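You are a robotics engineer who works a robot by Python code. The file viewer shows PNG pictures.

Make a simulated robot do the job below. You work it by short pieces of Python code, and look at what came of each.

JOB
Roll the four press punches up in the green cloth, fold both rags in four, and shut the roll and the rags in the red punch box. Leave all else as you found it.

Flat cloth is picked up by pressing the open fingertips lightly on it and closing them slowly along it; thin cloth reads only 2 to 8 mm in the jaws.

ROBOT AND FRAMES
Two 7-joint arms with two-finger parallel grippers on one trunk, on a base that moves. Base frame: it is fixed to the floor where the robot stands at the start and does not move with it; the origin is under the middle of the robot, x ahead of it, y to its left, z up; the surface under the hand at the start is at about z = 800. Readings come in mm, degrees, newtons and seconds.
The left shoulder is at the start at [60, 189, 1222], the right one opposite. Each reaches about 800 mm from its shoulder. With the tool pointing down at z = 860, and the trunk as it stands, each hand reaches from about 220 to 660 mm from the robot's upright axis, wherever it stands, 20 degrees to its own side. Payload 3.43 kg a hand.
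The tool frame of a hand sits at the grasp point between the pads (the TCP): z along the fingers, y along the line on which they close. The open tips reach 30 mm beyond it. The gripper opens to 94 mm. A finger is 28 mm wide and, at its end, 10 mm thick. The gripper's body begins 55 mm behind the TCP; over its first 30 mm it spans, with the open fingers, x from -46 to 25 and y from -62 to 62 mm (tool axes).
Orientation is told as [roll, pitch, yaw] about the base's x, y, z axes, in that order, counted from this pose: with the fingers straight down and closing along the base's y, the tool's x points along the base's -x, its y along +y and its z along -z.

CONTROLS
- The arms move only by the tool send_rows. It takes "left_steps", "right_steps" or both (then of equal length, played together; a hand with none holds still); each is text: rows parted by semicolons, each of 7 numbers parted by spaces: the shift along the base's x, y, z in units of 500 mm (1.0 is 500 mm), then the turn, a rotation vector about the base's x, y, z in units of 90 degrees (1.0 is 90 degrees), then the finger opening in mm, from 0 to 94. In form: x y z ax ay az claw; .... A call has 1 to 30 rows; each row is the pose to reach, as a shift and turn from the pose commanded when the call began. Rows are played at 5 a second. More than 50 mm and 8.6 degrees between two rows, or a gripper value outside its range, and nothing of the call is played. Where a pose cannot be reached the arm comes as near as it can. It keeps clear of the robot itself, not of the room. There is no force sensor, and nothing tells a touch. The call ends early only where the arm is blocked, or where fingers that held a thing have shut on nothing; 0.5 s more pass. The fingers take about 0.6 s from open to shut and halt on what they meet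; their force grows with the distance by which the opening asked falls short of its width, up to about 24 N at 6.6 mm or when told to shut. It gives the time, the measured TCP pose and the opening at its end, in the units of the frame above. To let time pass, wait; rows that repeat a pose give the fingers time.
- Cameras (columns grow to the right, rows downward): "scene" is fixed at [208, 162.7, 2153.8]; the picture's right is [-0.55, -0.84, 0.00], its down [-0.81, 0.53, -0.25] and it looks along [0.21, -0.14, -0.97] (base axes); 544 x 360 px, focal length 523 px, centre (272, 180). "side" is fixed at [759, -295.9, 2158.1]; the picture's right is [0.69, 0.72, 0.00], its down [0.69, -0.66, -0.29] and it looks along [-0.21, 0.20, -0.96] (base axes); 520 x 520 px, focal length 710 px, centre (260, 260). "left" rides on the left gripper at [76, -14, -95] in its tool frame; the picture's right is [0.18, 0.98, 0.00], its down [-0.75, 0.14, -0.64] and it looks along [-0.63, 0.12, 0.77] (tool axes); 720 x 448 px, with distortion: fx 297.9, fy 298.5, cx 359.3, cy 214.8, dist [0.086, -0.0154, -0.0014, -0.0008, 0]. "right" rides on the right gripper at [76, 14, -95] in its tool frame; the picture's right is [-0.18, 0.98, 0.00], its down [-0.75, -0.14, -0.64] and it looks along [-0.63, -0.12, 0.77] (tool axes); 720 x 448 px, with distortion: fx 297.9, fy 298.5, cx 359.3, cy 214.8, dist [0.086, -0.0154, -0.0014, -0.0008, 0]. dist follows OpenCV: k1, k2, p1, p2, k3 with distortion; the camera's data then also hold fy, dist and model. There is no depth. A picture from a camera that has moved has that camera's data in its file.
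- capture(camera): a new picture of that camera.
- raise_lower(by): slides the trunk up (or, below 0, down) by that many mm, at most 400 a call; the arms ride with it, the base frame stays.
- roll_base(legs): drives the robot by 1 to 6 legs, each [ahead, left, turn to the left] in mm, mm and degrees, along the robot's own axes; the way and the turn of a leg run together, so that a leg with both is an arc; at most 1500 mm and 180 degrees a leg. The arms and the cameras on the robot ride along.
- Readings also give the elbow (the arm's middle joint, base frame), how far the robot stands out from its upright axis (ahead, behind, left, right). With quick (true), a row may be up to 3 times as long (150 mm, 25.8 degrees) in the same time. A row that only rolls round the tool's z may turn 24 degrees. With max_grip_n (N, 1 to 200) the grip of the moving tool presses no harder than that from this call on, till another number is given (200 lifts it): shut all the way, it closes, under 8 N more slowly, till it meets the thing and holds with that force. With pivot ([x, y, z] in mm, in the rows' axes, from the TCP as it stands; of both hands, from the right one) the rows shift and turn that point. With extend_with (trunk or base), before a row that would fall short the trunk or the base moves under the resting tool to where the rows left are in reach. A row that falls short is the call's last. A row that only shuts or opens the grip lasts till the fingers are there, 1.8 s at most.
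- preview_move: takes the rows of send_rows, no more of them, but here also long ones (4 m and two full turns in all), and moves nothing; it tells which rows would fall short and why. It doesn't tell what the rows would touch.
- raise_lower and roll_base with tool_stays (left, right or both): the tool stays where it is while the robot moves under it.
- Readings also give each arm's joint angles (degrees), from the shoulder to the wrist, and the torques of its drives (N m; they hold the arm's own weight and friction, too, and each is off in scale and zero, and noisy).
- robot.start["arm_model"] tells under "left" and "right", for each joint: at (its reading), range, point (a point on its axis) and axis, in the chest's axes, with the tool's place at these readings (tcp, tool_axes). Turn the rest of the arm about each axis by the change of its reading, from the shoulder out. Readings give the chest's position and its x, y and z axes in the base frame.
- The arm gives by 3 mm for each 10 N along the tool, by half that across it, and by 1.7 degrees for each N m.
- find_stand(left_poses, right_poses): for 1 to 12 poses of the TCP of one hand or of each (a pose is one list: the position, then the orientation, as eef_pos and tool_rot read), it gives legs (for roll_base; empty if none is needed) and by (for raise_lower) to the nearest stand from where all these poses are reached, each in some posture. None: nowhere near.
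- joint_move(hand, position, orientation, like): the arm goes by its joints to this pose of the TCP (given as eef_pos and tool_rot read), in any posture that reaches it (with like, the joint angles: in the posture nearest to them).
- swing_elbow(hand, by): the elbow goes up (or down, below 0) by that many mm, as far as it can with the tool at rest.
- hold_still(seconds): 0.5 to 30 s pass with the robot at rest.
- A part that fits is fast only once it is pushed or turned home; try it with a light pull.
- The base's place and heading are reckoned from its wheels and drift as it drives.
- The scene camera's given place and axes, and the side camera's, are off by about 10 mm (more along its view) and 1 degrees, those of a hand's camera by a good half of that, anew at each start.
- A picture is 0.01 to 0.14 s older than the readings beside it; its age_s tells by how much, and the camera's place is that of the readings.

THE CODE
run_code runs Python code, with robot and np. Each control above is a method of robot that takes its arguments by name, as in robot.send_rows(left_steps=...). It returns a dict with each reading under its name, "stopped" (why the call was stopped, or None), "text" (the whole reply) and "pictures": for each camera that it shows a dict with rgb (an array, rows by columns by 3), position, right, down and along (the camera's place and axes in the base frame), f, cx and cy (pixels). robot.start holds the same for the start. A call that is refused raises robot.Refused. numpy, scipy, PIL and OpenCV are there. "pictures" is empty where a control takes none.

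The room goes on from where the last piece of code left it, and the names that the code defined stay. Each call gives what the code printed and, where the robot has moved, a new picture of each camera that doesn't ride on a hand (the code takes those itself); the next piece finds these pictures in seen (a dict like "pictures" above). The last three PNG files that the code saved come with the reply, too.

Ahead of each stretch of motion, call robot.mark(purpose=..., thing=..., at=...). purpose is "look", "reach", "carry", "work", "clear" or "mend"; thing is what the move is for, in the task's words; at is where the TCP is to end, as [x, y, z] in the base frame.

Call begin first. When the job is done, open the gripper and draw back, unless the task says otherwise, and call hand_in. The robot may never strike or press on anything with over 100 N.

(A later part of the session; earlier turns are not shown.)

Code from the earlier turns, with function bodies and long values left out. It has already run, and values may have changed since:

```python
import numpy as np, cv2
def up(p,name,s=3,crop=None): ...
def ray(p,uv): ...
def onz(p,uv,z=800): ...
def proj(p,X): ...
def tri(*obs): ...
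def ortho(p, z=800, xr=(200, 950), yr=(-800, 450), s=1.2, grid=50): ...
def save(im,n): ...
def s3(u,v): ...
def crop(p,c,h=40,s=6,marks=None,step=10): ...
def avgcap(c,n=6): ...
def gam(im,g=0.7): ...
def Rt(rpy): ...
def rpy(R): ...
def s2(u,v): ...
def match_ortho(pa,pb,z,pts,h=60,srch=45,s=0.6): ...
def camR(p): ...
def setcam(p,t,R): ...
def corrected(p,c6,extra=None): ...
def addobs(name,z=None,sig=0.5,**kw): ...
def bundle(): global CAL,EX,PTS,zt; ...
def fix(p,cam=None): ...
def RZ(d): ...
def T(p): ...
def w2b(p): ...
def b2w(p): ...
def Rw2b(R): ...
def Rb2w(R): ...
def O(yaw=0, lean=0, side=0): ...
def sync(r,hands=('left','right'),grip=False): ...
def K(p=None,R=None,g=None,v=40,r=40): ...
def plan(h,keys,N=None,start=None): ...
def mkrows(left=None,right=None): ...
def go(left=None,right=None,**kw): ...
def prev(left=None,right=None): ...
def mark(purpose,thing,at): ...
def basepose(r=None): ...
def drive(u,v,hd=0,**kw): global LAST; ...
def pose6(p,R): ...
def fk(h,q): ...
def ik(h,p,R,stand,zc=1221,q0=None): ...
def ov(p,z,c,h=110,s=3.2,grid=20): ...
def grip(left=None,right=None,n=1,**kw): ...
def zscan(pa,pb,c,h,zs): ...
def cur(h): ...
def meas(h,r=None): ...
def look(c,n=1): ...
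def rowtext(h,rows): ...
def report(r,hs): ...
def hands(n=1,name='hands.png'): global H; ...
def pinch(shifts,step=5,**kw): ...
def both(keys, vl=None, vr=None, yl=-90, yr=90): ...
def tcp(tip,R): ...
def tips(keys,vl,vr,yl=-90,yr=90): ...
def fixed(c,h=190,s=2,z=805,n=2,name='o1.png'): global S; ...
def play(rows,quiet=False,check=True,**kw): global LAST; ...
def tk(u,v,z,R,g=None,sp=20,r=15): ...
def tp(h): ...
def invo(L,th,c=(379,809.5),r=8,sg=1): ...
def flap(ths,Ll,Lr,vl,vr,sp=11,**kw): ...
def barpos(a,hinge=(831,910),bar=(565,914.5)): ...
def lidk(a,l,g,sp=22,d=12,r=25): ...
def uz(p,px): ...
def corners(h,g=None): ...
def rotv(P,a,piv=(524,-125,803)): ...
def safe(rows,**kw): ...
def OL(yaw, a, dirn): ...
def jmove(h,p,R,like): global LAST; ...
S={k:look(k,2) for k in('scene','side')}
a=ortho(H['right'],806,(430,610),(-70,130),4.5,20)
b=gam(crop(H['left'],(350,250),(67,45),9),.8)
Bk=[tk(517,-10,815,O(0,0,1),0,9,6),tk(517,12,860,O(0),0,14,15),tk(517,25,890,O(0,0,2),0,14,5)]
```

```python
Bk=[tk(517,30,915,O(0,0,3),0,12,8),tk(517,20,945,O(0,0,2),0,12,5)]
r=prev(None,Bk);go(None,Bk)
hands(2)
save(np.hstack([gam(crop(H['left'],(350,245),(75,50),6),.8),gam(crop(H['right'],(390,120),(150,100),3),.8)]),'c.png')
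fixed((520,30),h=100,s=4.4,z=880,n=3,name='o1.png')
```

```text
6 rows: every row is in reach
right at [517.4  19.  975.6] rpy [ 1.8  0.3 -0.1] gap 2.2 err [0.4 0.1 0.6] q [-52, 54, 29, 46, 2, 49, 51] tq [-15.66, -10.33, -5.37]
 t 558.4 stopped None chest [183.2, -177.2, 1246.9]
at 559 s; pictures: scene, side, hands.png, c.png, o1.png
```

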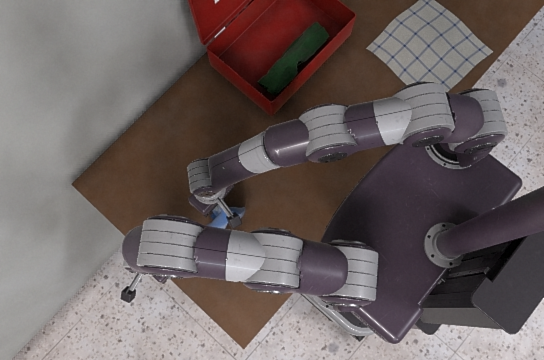

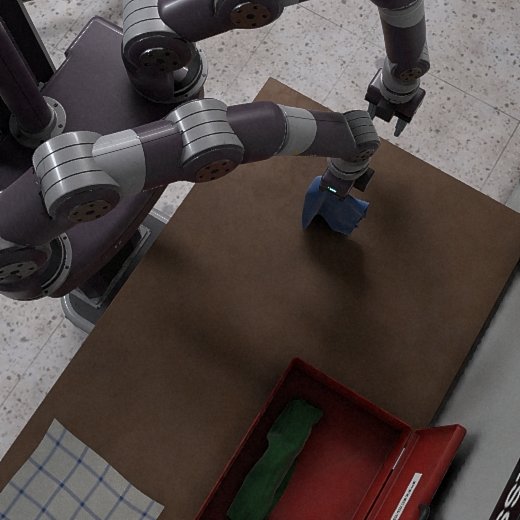

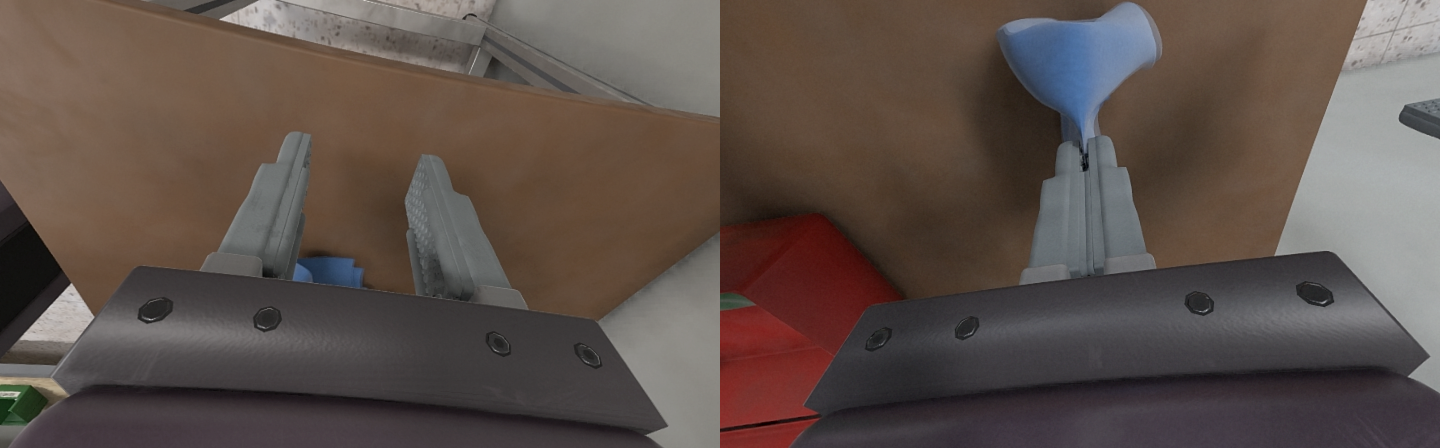

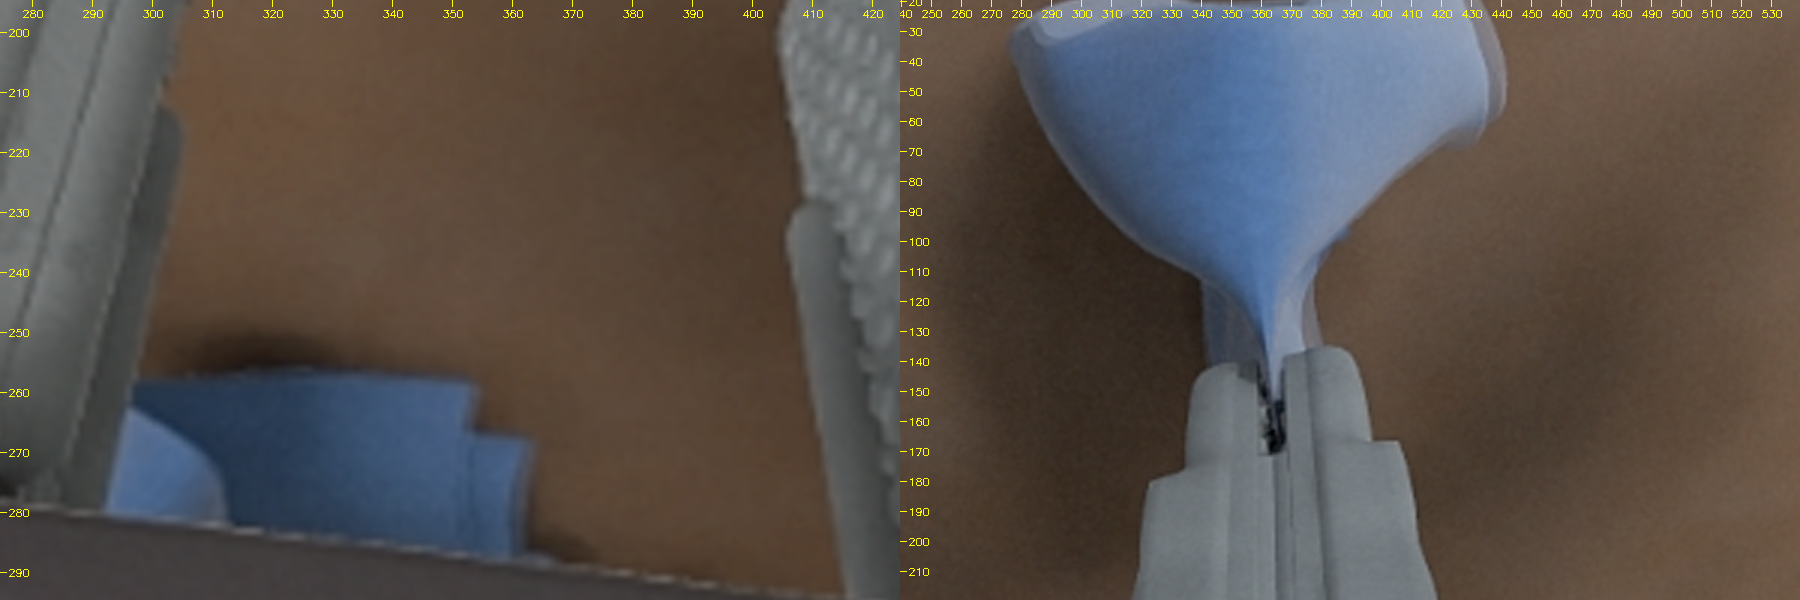

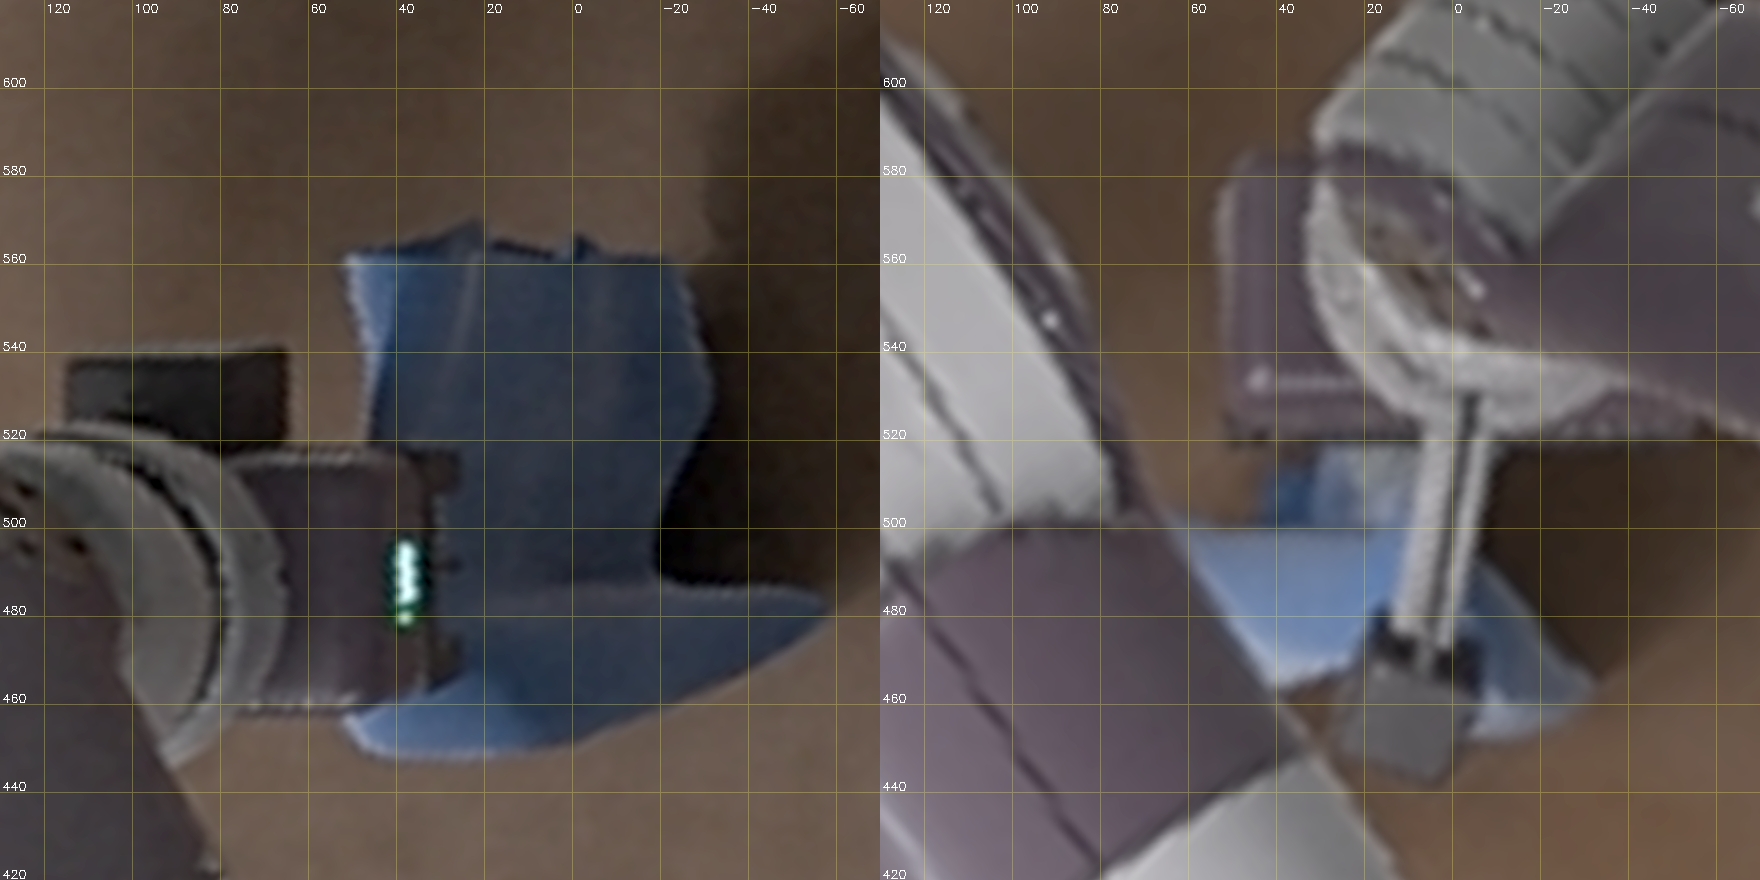

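```python
mark('mend','blue rag',tcp((520,-125,810),O(0)))
Bk=[tk(517,12,925,O(0,0,1),0,11,8),tk(517,-30,897,O(0),0,14,20),tk(519,-78,852,O(0),0,15,20),tk(520,-112,818,O(0),0,13,10),tk(520,-128,810,O(0),0,9,3)]
r=prev(None,Bk);go(None,Bk)
hands(2)
a=ortho(H['right'],806,(430,610),(-170,30),4.5,20)
save(gam(a,.8),'c.png')
fixed((520,-60),h=100,s=4.4,z=808,n=3,name='o1.png')
```

```text
17 rows: every row is in reach
right at [ 520.7 -128.   840.5] rpy [-0.3  0.2 -0.1] gap 2.2 err [0.7 0.  0.5] q [-40, 56, 44, 56, 0, 24, 40] tq [-14.21, -8.08, -3.0]
 t 563.2 stopped None chest [183.5, -177.6, 1246.9]
at 563 s; pictures: scene, side, hands.png, c.png, o1.png
```

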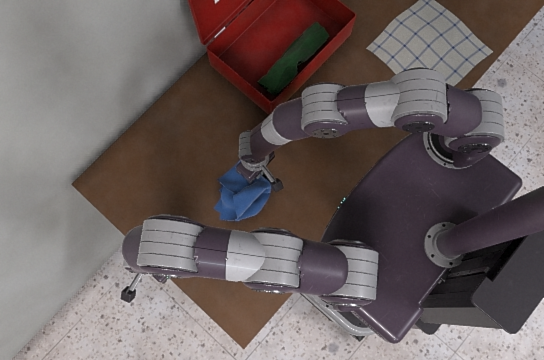

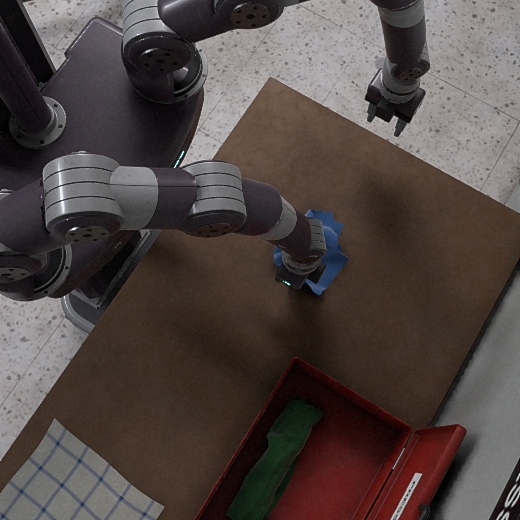

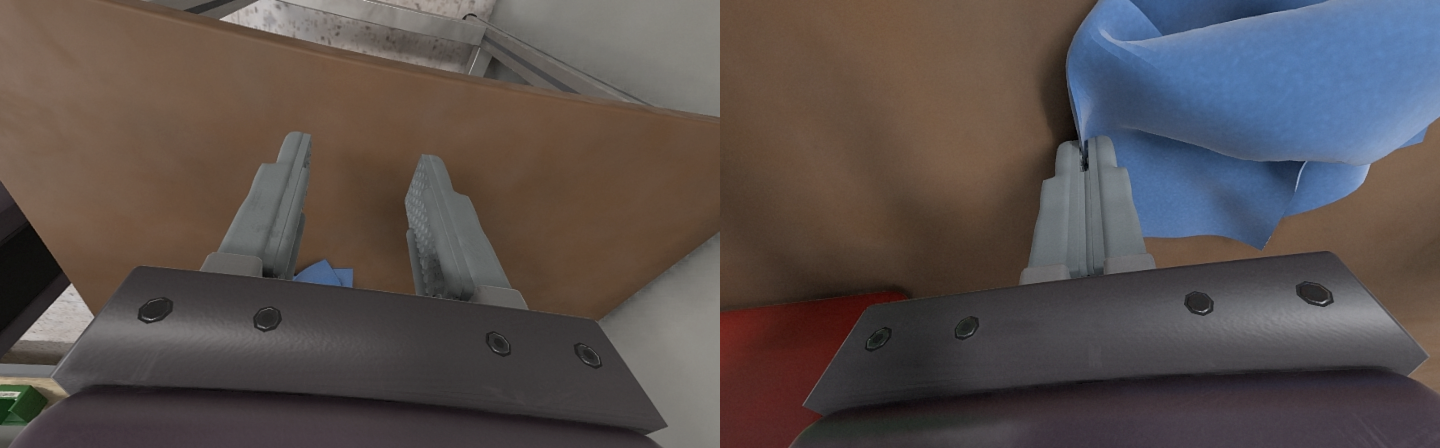

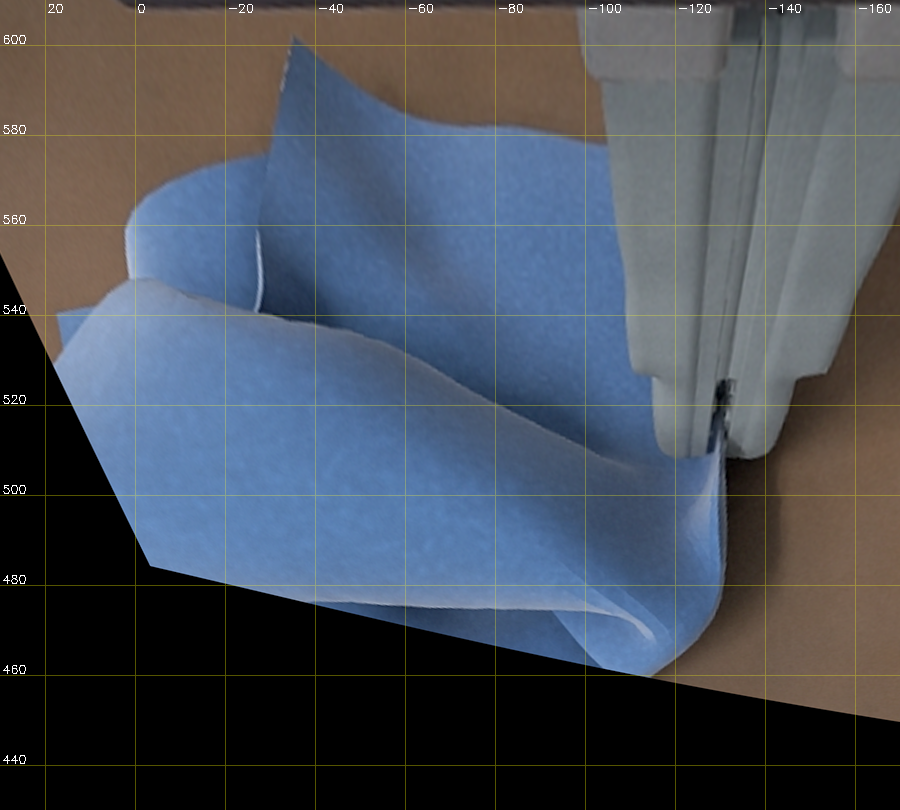

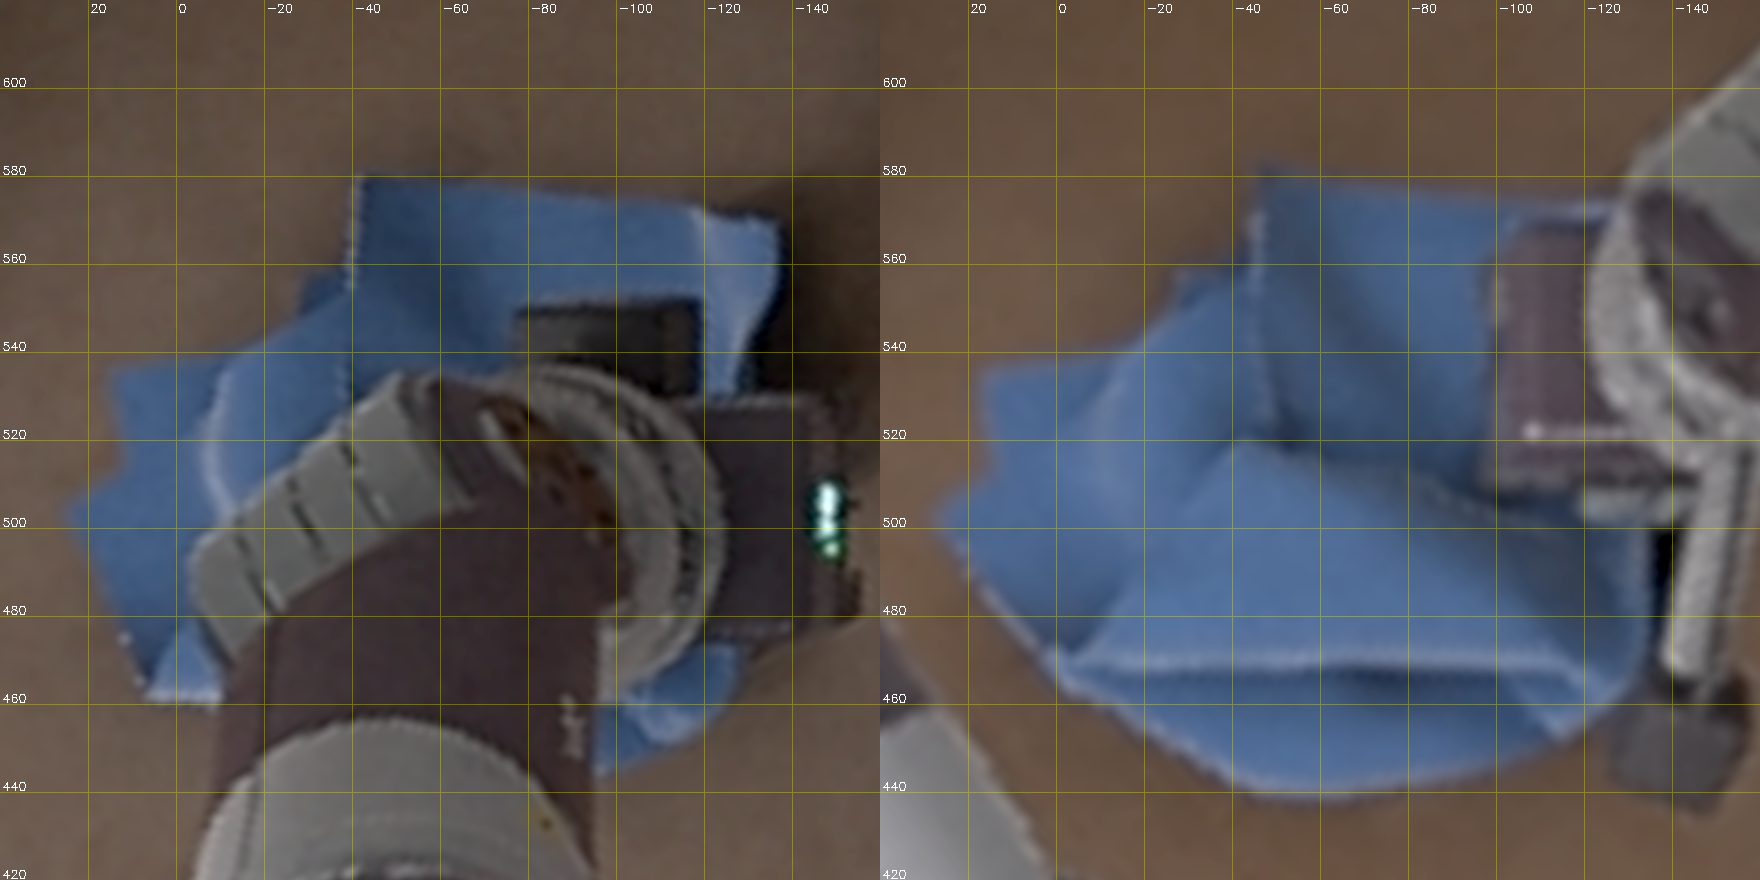

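```python
mark('mend','blue rag',(480,-60,900))
Bk=[tk(520,-129,810,O(0),18,3,0),tk(520,-134,818,O(0),26,8,4),tk(512,-125,855,O(20),34,16,15),K((490,-75,915),O(90),40,16,5)]
A=[K((490,95,915),O(-90),40,12,5)]
r=prev(A,Bk);go(A,Bk)
hands(3)
a=ortho(H['left'],810,(410,620),(-160,60),4,20)
b=ortho(H['right'],810,(410,620),(-160,60),4,20)
save(gam(np.hstack([a,b]),.8),'c.png')
fixed((520,-55),h=110,s=4,z=808,n=3,name='o1.png')
```

```text
15 rows: every row is in reach
left at [489.9  97.  914.1] rpy [  0.    0.  -90.4] gap 39.4 err [-0.1  2.  -0.9] q [23, 53, 9, 119, 0, 0, -113] tq [-13.24, -6.71, -1.54]
right at [490.4 -74.9 914.8] rpy [-0.1  0.2 90.1] gap 40.3 err [ 0.4  0.1 -0.2] q [-48, 43, 46, 60, 0, 31, -42] tq [-13.29, -9.08, -3.9]
 t 566.6 stopped None chest [183.5, -178.0, 1247.2]
at 567 s; pictures: scene, side, hands.png, c.png, o1.png
```

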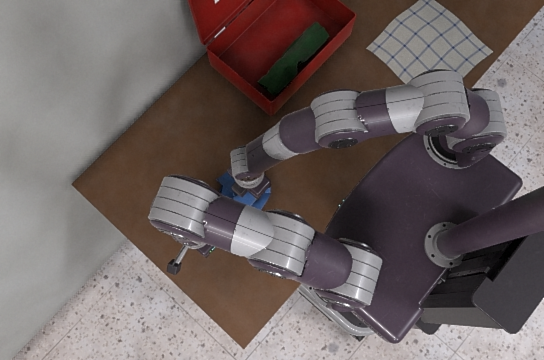

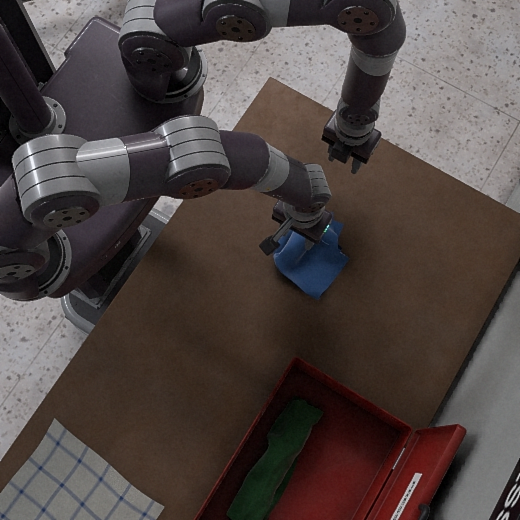

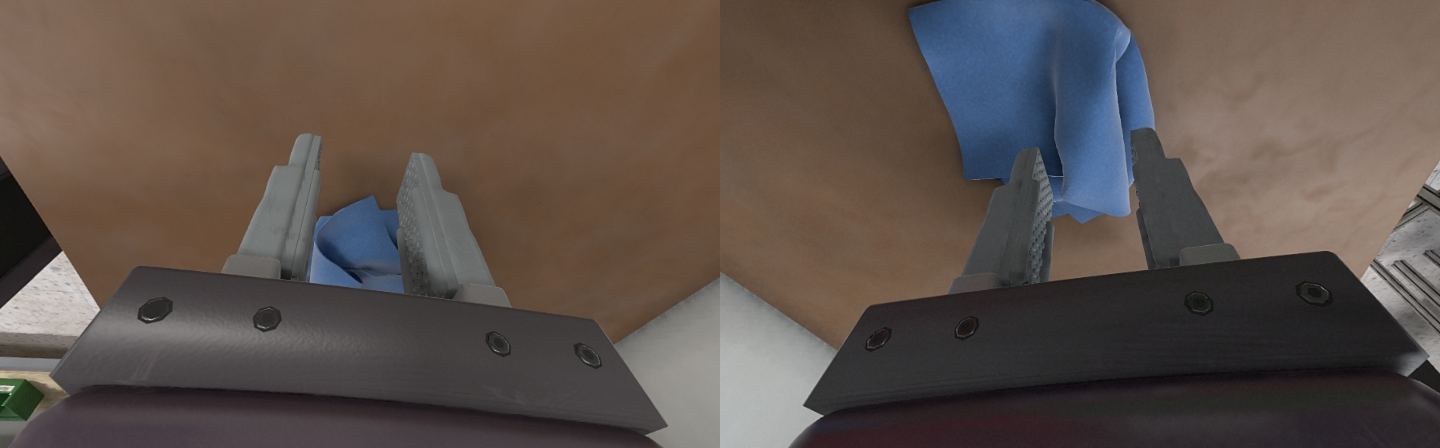

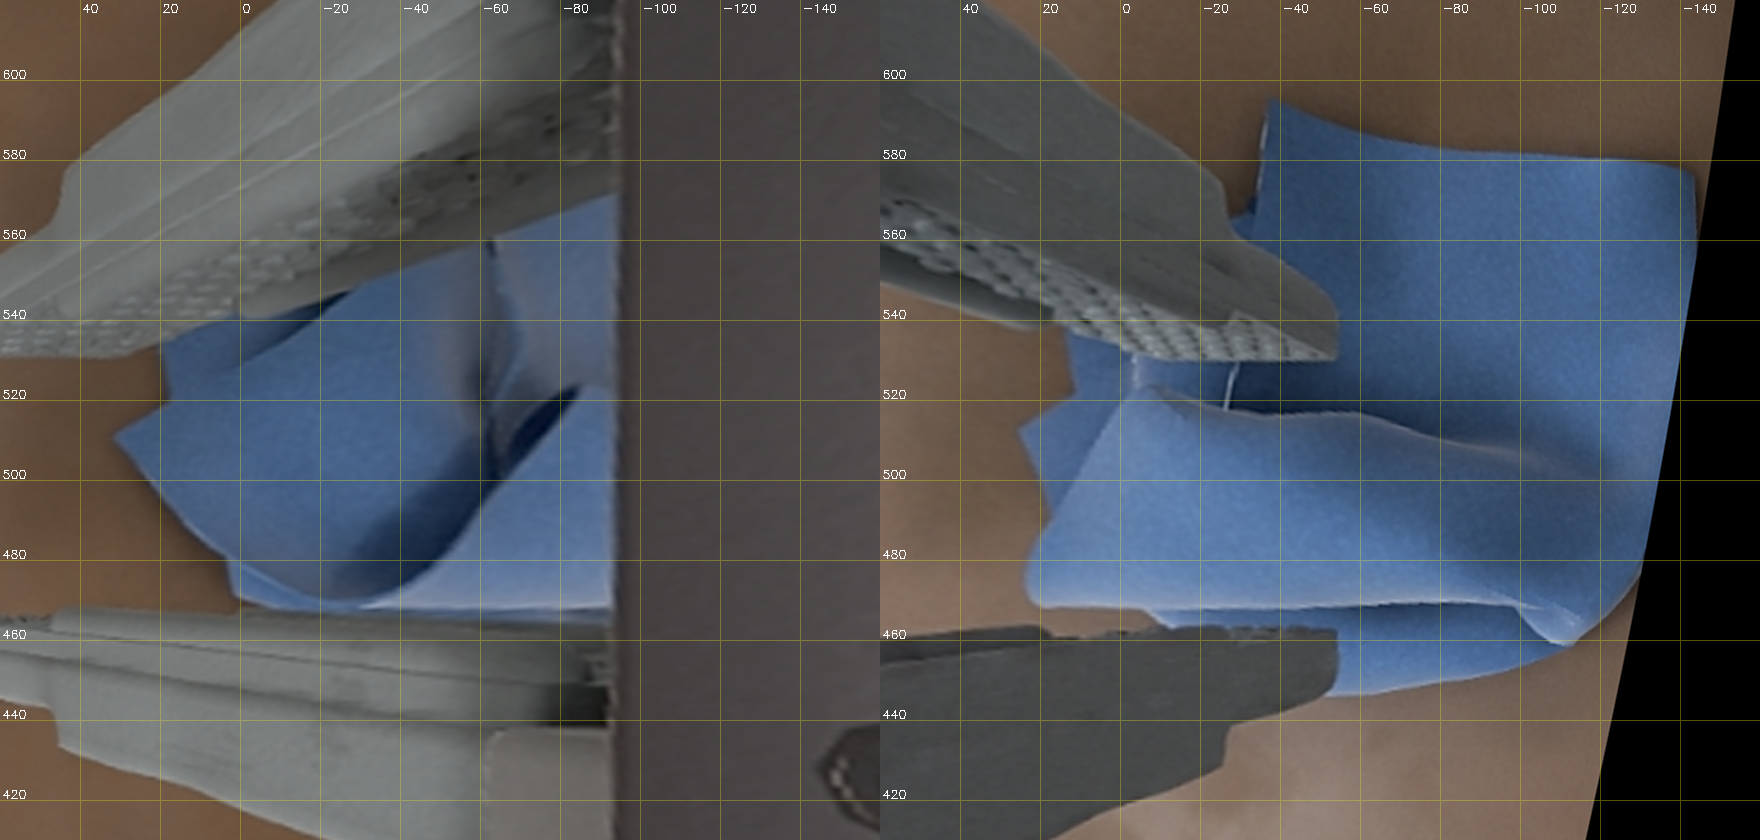

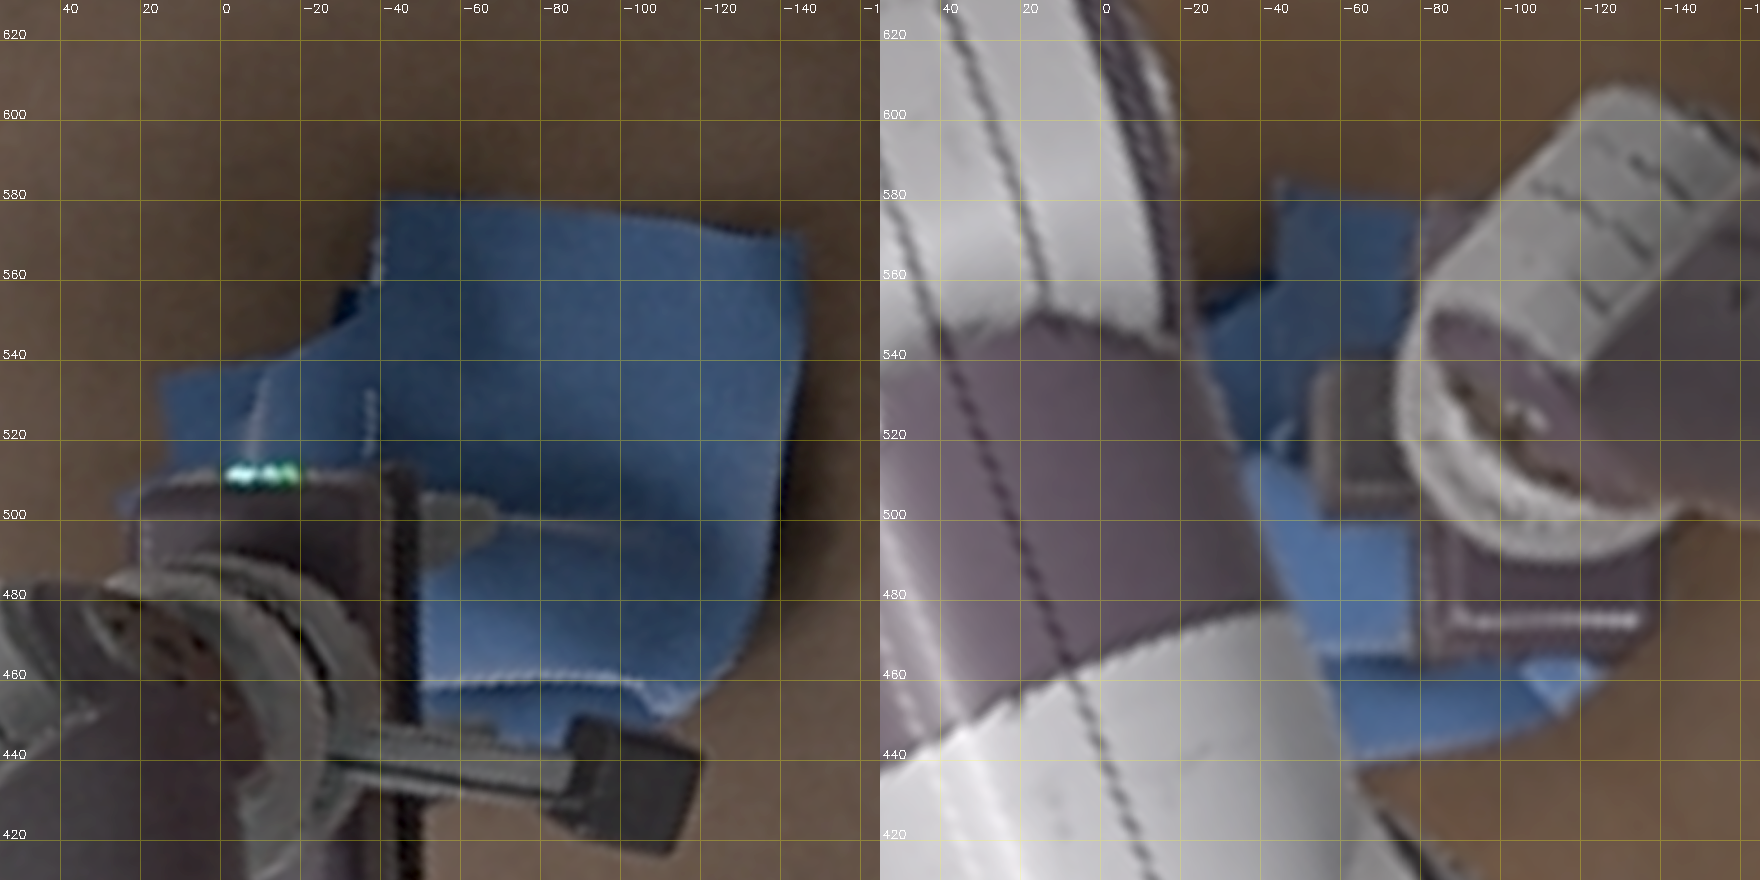

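```python
print('P1',tri((H['right'],(964-720,180)),(S['side'],proj(S['side'],np.array([[582.,-41,808]]))[0]),(S['scene'],proj(S['scene'],np.array([[586.,-44,808]]))[0])))
print('P4',tri((H['right'],proj(H['right'],np.array([[512.,25.5,810]]))[0]),(H['left'],proj(H['left'],np.array([[511.,31.5,810]]))[0])))
print('P3',tri((H['right'],proj(H['right'],np.array([[538.,13.5,810]]))[0]),(H['left'],proj(H['left'],np.array([[537.,20,810]]))[0])))
def pair(c,z,ang,d=114.5,g=None,lean=0,sp=25,r=20):
    # ang: heading (deg) from left hand to right hand; -90 = side by side
    e=np.array([np.cos(np.radians(ang)),np.sin(np.radians(ang))])*d/2
    Rl=O(ang,lean);Rr=O(ang+180,lean)
    return tk(c[0]-e[0],c[1]-e[1],z,Rl,g,sp,r),tk(c[0]+e[0],c[1]+e[1],z,Rr,g,sp,r)
ks=[pair((500,-35),880,-45,160),pair((500,-35),850,0),pair((500,-35),803,0),pair((510,-120),950,0),pair((540,-200),1050,-45),pair((560,-216),1100,-90)]
r=prev([k[0] for k in ks],[k[1] for k in ks])
ks=[pair((520,-100),1050,-90,215),pair((520,-130),1050,-45,215),pair((520,-130),1050,0,215),pair((520,-190),1050,0,215),pair((520,-70),900,0,215),pair((520,-150),810,0,215)]
r=prev([k[0] for k in ks],[k[1] for k in ks])
```

```text
P1 (array([583.8, -44.5, 824.4]), [3.0, 2.0, 2.9])
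P4 (array([512.1,  28.7, 806.2]), [0.5, 0.5])
P3 (array([538.7,  16.7, 805.9]), [0.4, 0.4])
33 rows: every row is in reach
35 rows: every row is in reach
at 567 s; pictures: scene, side
```

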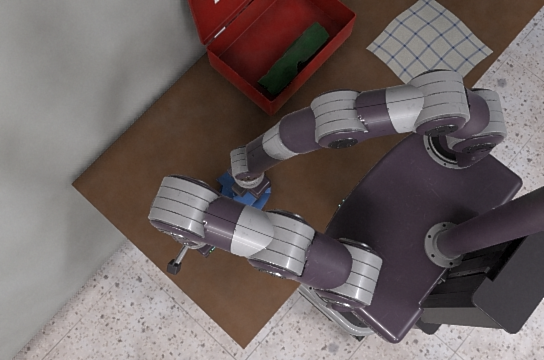

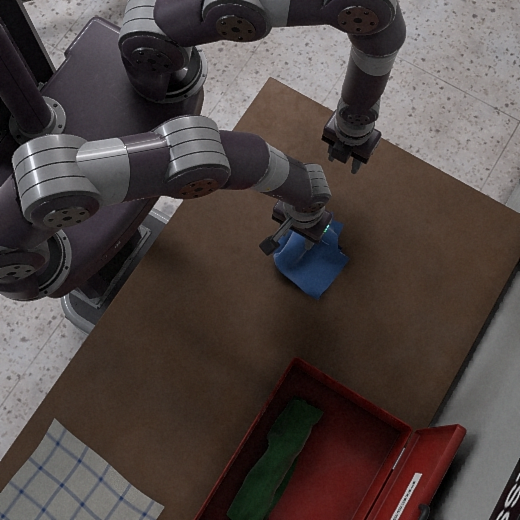

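```python
RP=O(-145)
c4=np.array([503.5,21.0])+14.5*np.array([np.cos(np.radians(-55)),np.sin(np.radians(-55))])
mark('reach','blue rag',(c4[0],c4[1],830.3))
A=[K((500,50,895),O(-125),34,12,20),K((c4[0],c4[1],862),RP,34,12,5)]
Bk=[K((560,-105,915),O(140),36,16,20),K((590,-105,900),O(180),36,12,5)]
r=prev(A,Bk);go(A,Bk)
hands(2)
a=ortho(H['left'],806,(440,600),(-70,70),6,10)
b=ortho(H['right'],820,(480,640),(-150,-10),6,10)
save(gam(np.hstack([a,b]),.8),'c.png')
```

```text
13 rows: every row is in reach
left at [511.7  10.1 861.6] rpy [   0.2    0.  -145.5] gap 33.6 err [-0.1  1.  -0.4] q [6, 58, 19, 108, -2, -4, -150] tq [-12.48, -6.35, -0.9]
right at [ 590.3 -104.7  900.3] rpy [   0.1    0.1 -179.8] gap 37.4 err [0.3 0.3 0.3] q [-37, 58, 35, 47, 0, 40, -143] tq [-15.35, -9.34, -4.38]
 t 569.9 stopped None chest [183.8, -178.4, 1247.2]
at 570 s; pictures: scene, side, hands.png, c.png
```

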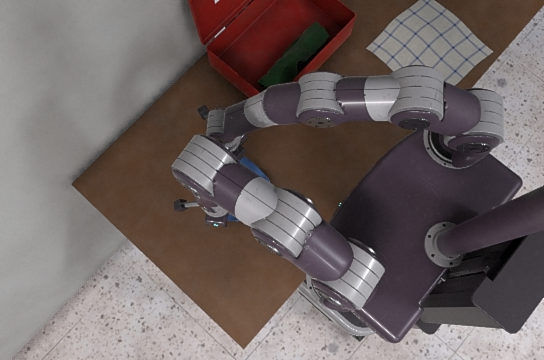

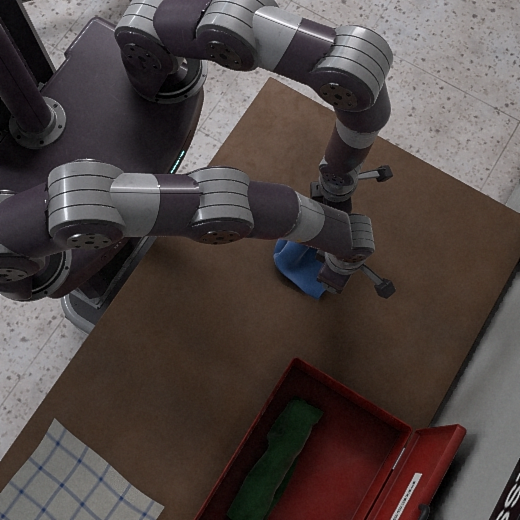

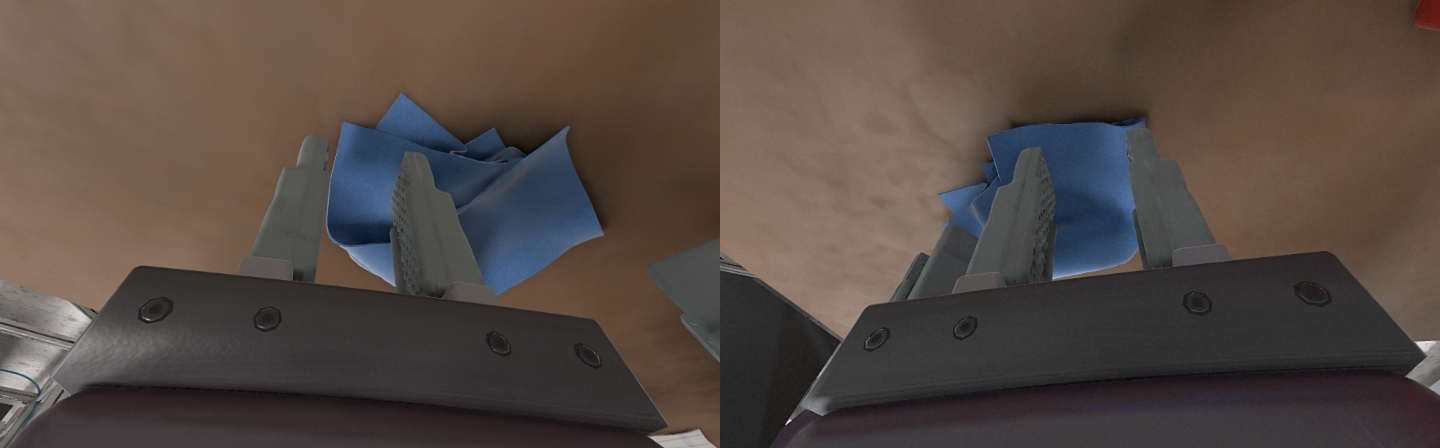

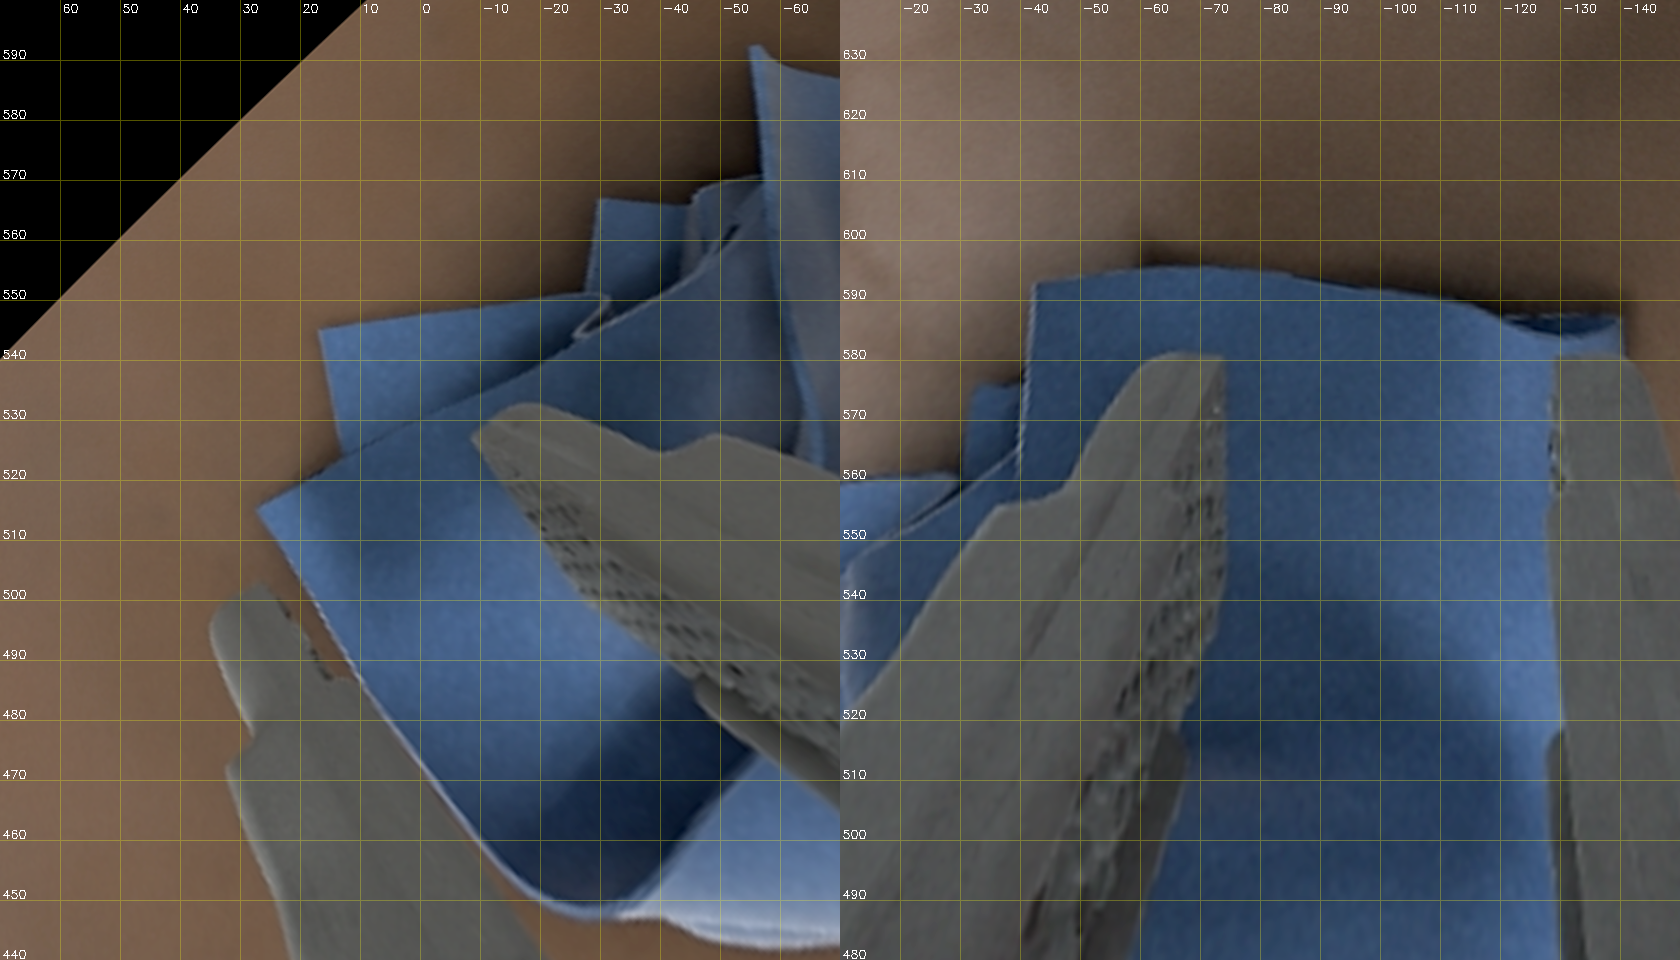

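```python
RP=O(-148)
go([K((511.7,7.5,842),RP,35,10,3),K((511.7,7.5,830.7),RP,35,5,3)])
pinch({'left':(-5,8,0)},step=5)
hands(2)
save(np.hstack([gam(crop(H['left'],(420,160),(150,100),3),.8),gam(crop(H['right'],(320,170),(150,100),3),.8)]),'c.png')
```

```text
left at [511.4   8.6 833.8] rpy [   0.4    0.2 -148.4] gap 33.6 err [-0.3  1.1  3.1] q [6, 62, 20, 103, -3, -5, -152] tq [-9.68, -5.2, -1.83]
 t 571.3 stopped None chest [183.1, -179.3, 1247.3]
left at [507.8  15.8 833.8] rpy [   0.6    0.1 -148.5] gap 3.5 err [1.1 0.3 3.1] q [8, 62, 20, 104, -5, -6, -152] tq [-8.5, -4.12, -0.28]
 t 577.8 stopped None chest [183.9, -179.5, 1247.0]
at 578 s; pictures: scene, side, hands.png, c.png
```

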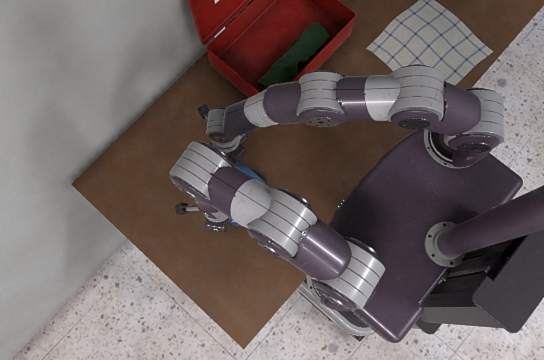

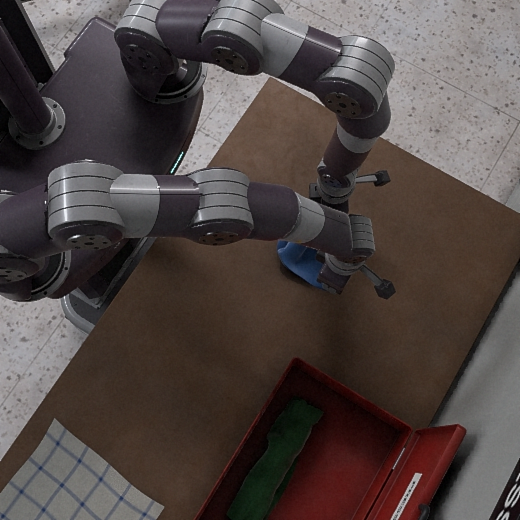

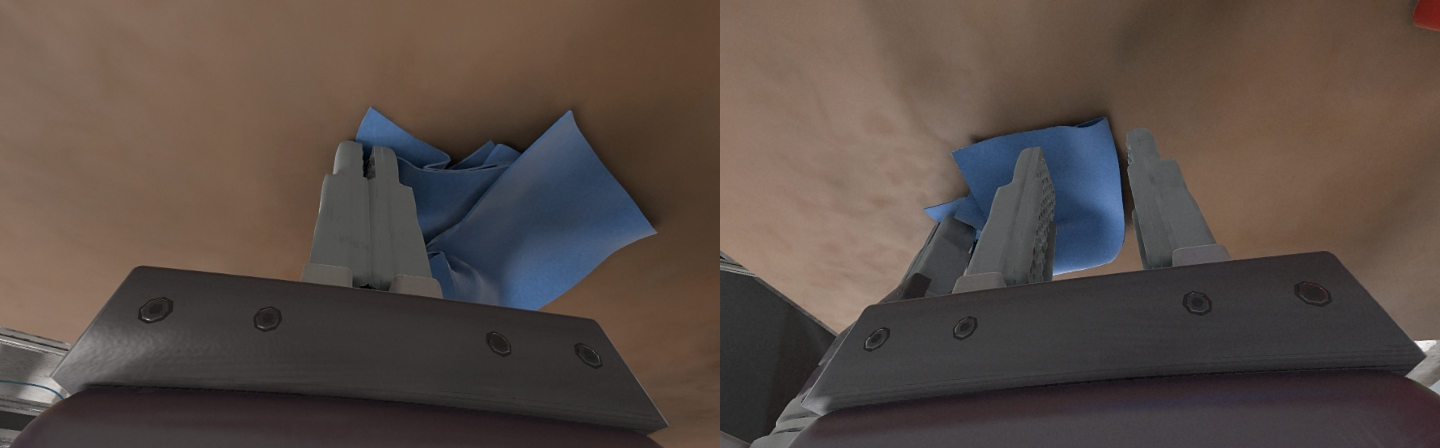

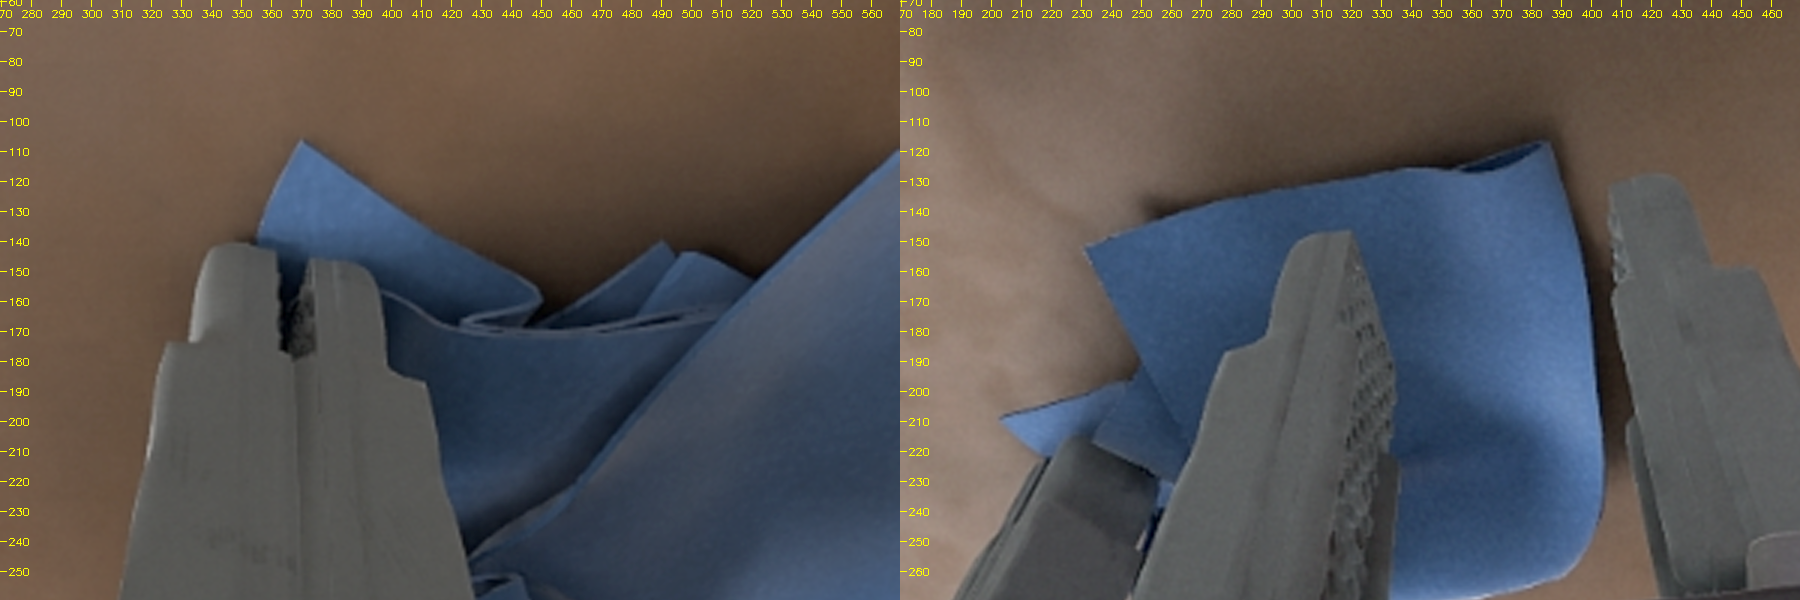

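```python
mark('work','blue rag',(478,50,865))
A=[tk(506,17,814,RP,0,8,5),tk(478,48,838,O(-135),0,12,5)]
go(A)
hands(2)
save(np.hstack([gam(crop(H['left'],(440,170),(180,120),2.5),.8),gam(crop(H['right'],(300,190),(150,100),3),.8)]),'c.png')
```

```text
left at [478.2  49.1 867.4] rpy [   0.5   -0.2 -135.3] gap 1.6 err [ 0.2  1.1 -0.6] q [15, 55, 20, 113, -3, -8, -148] tq [-12.52, -5.75, -1.0]
 t 579.7 stopped None chest [183.9, -178.2, 1246.9]
at 580 s; pictures: scene, side, hands.png, c.png
```

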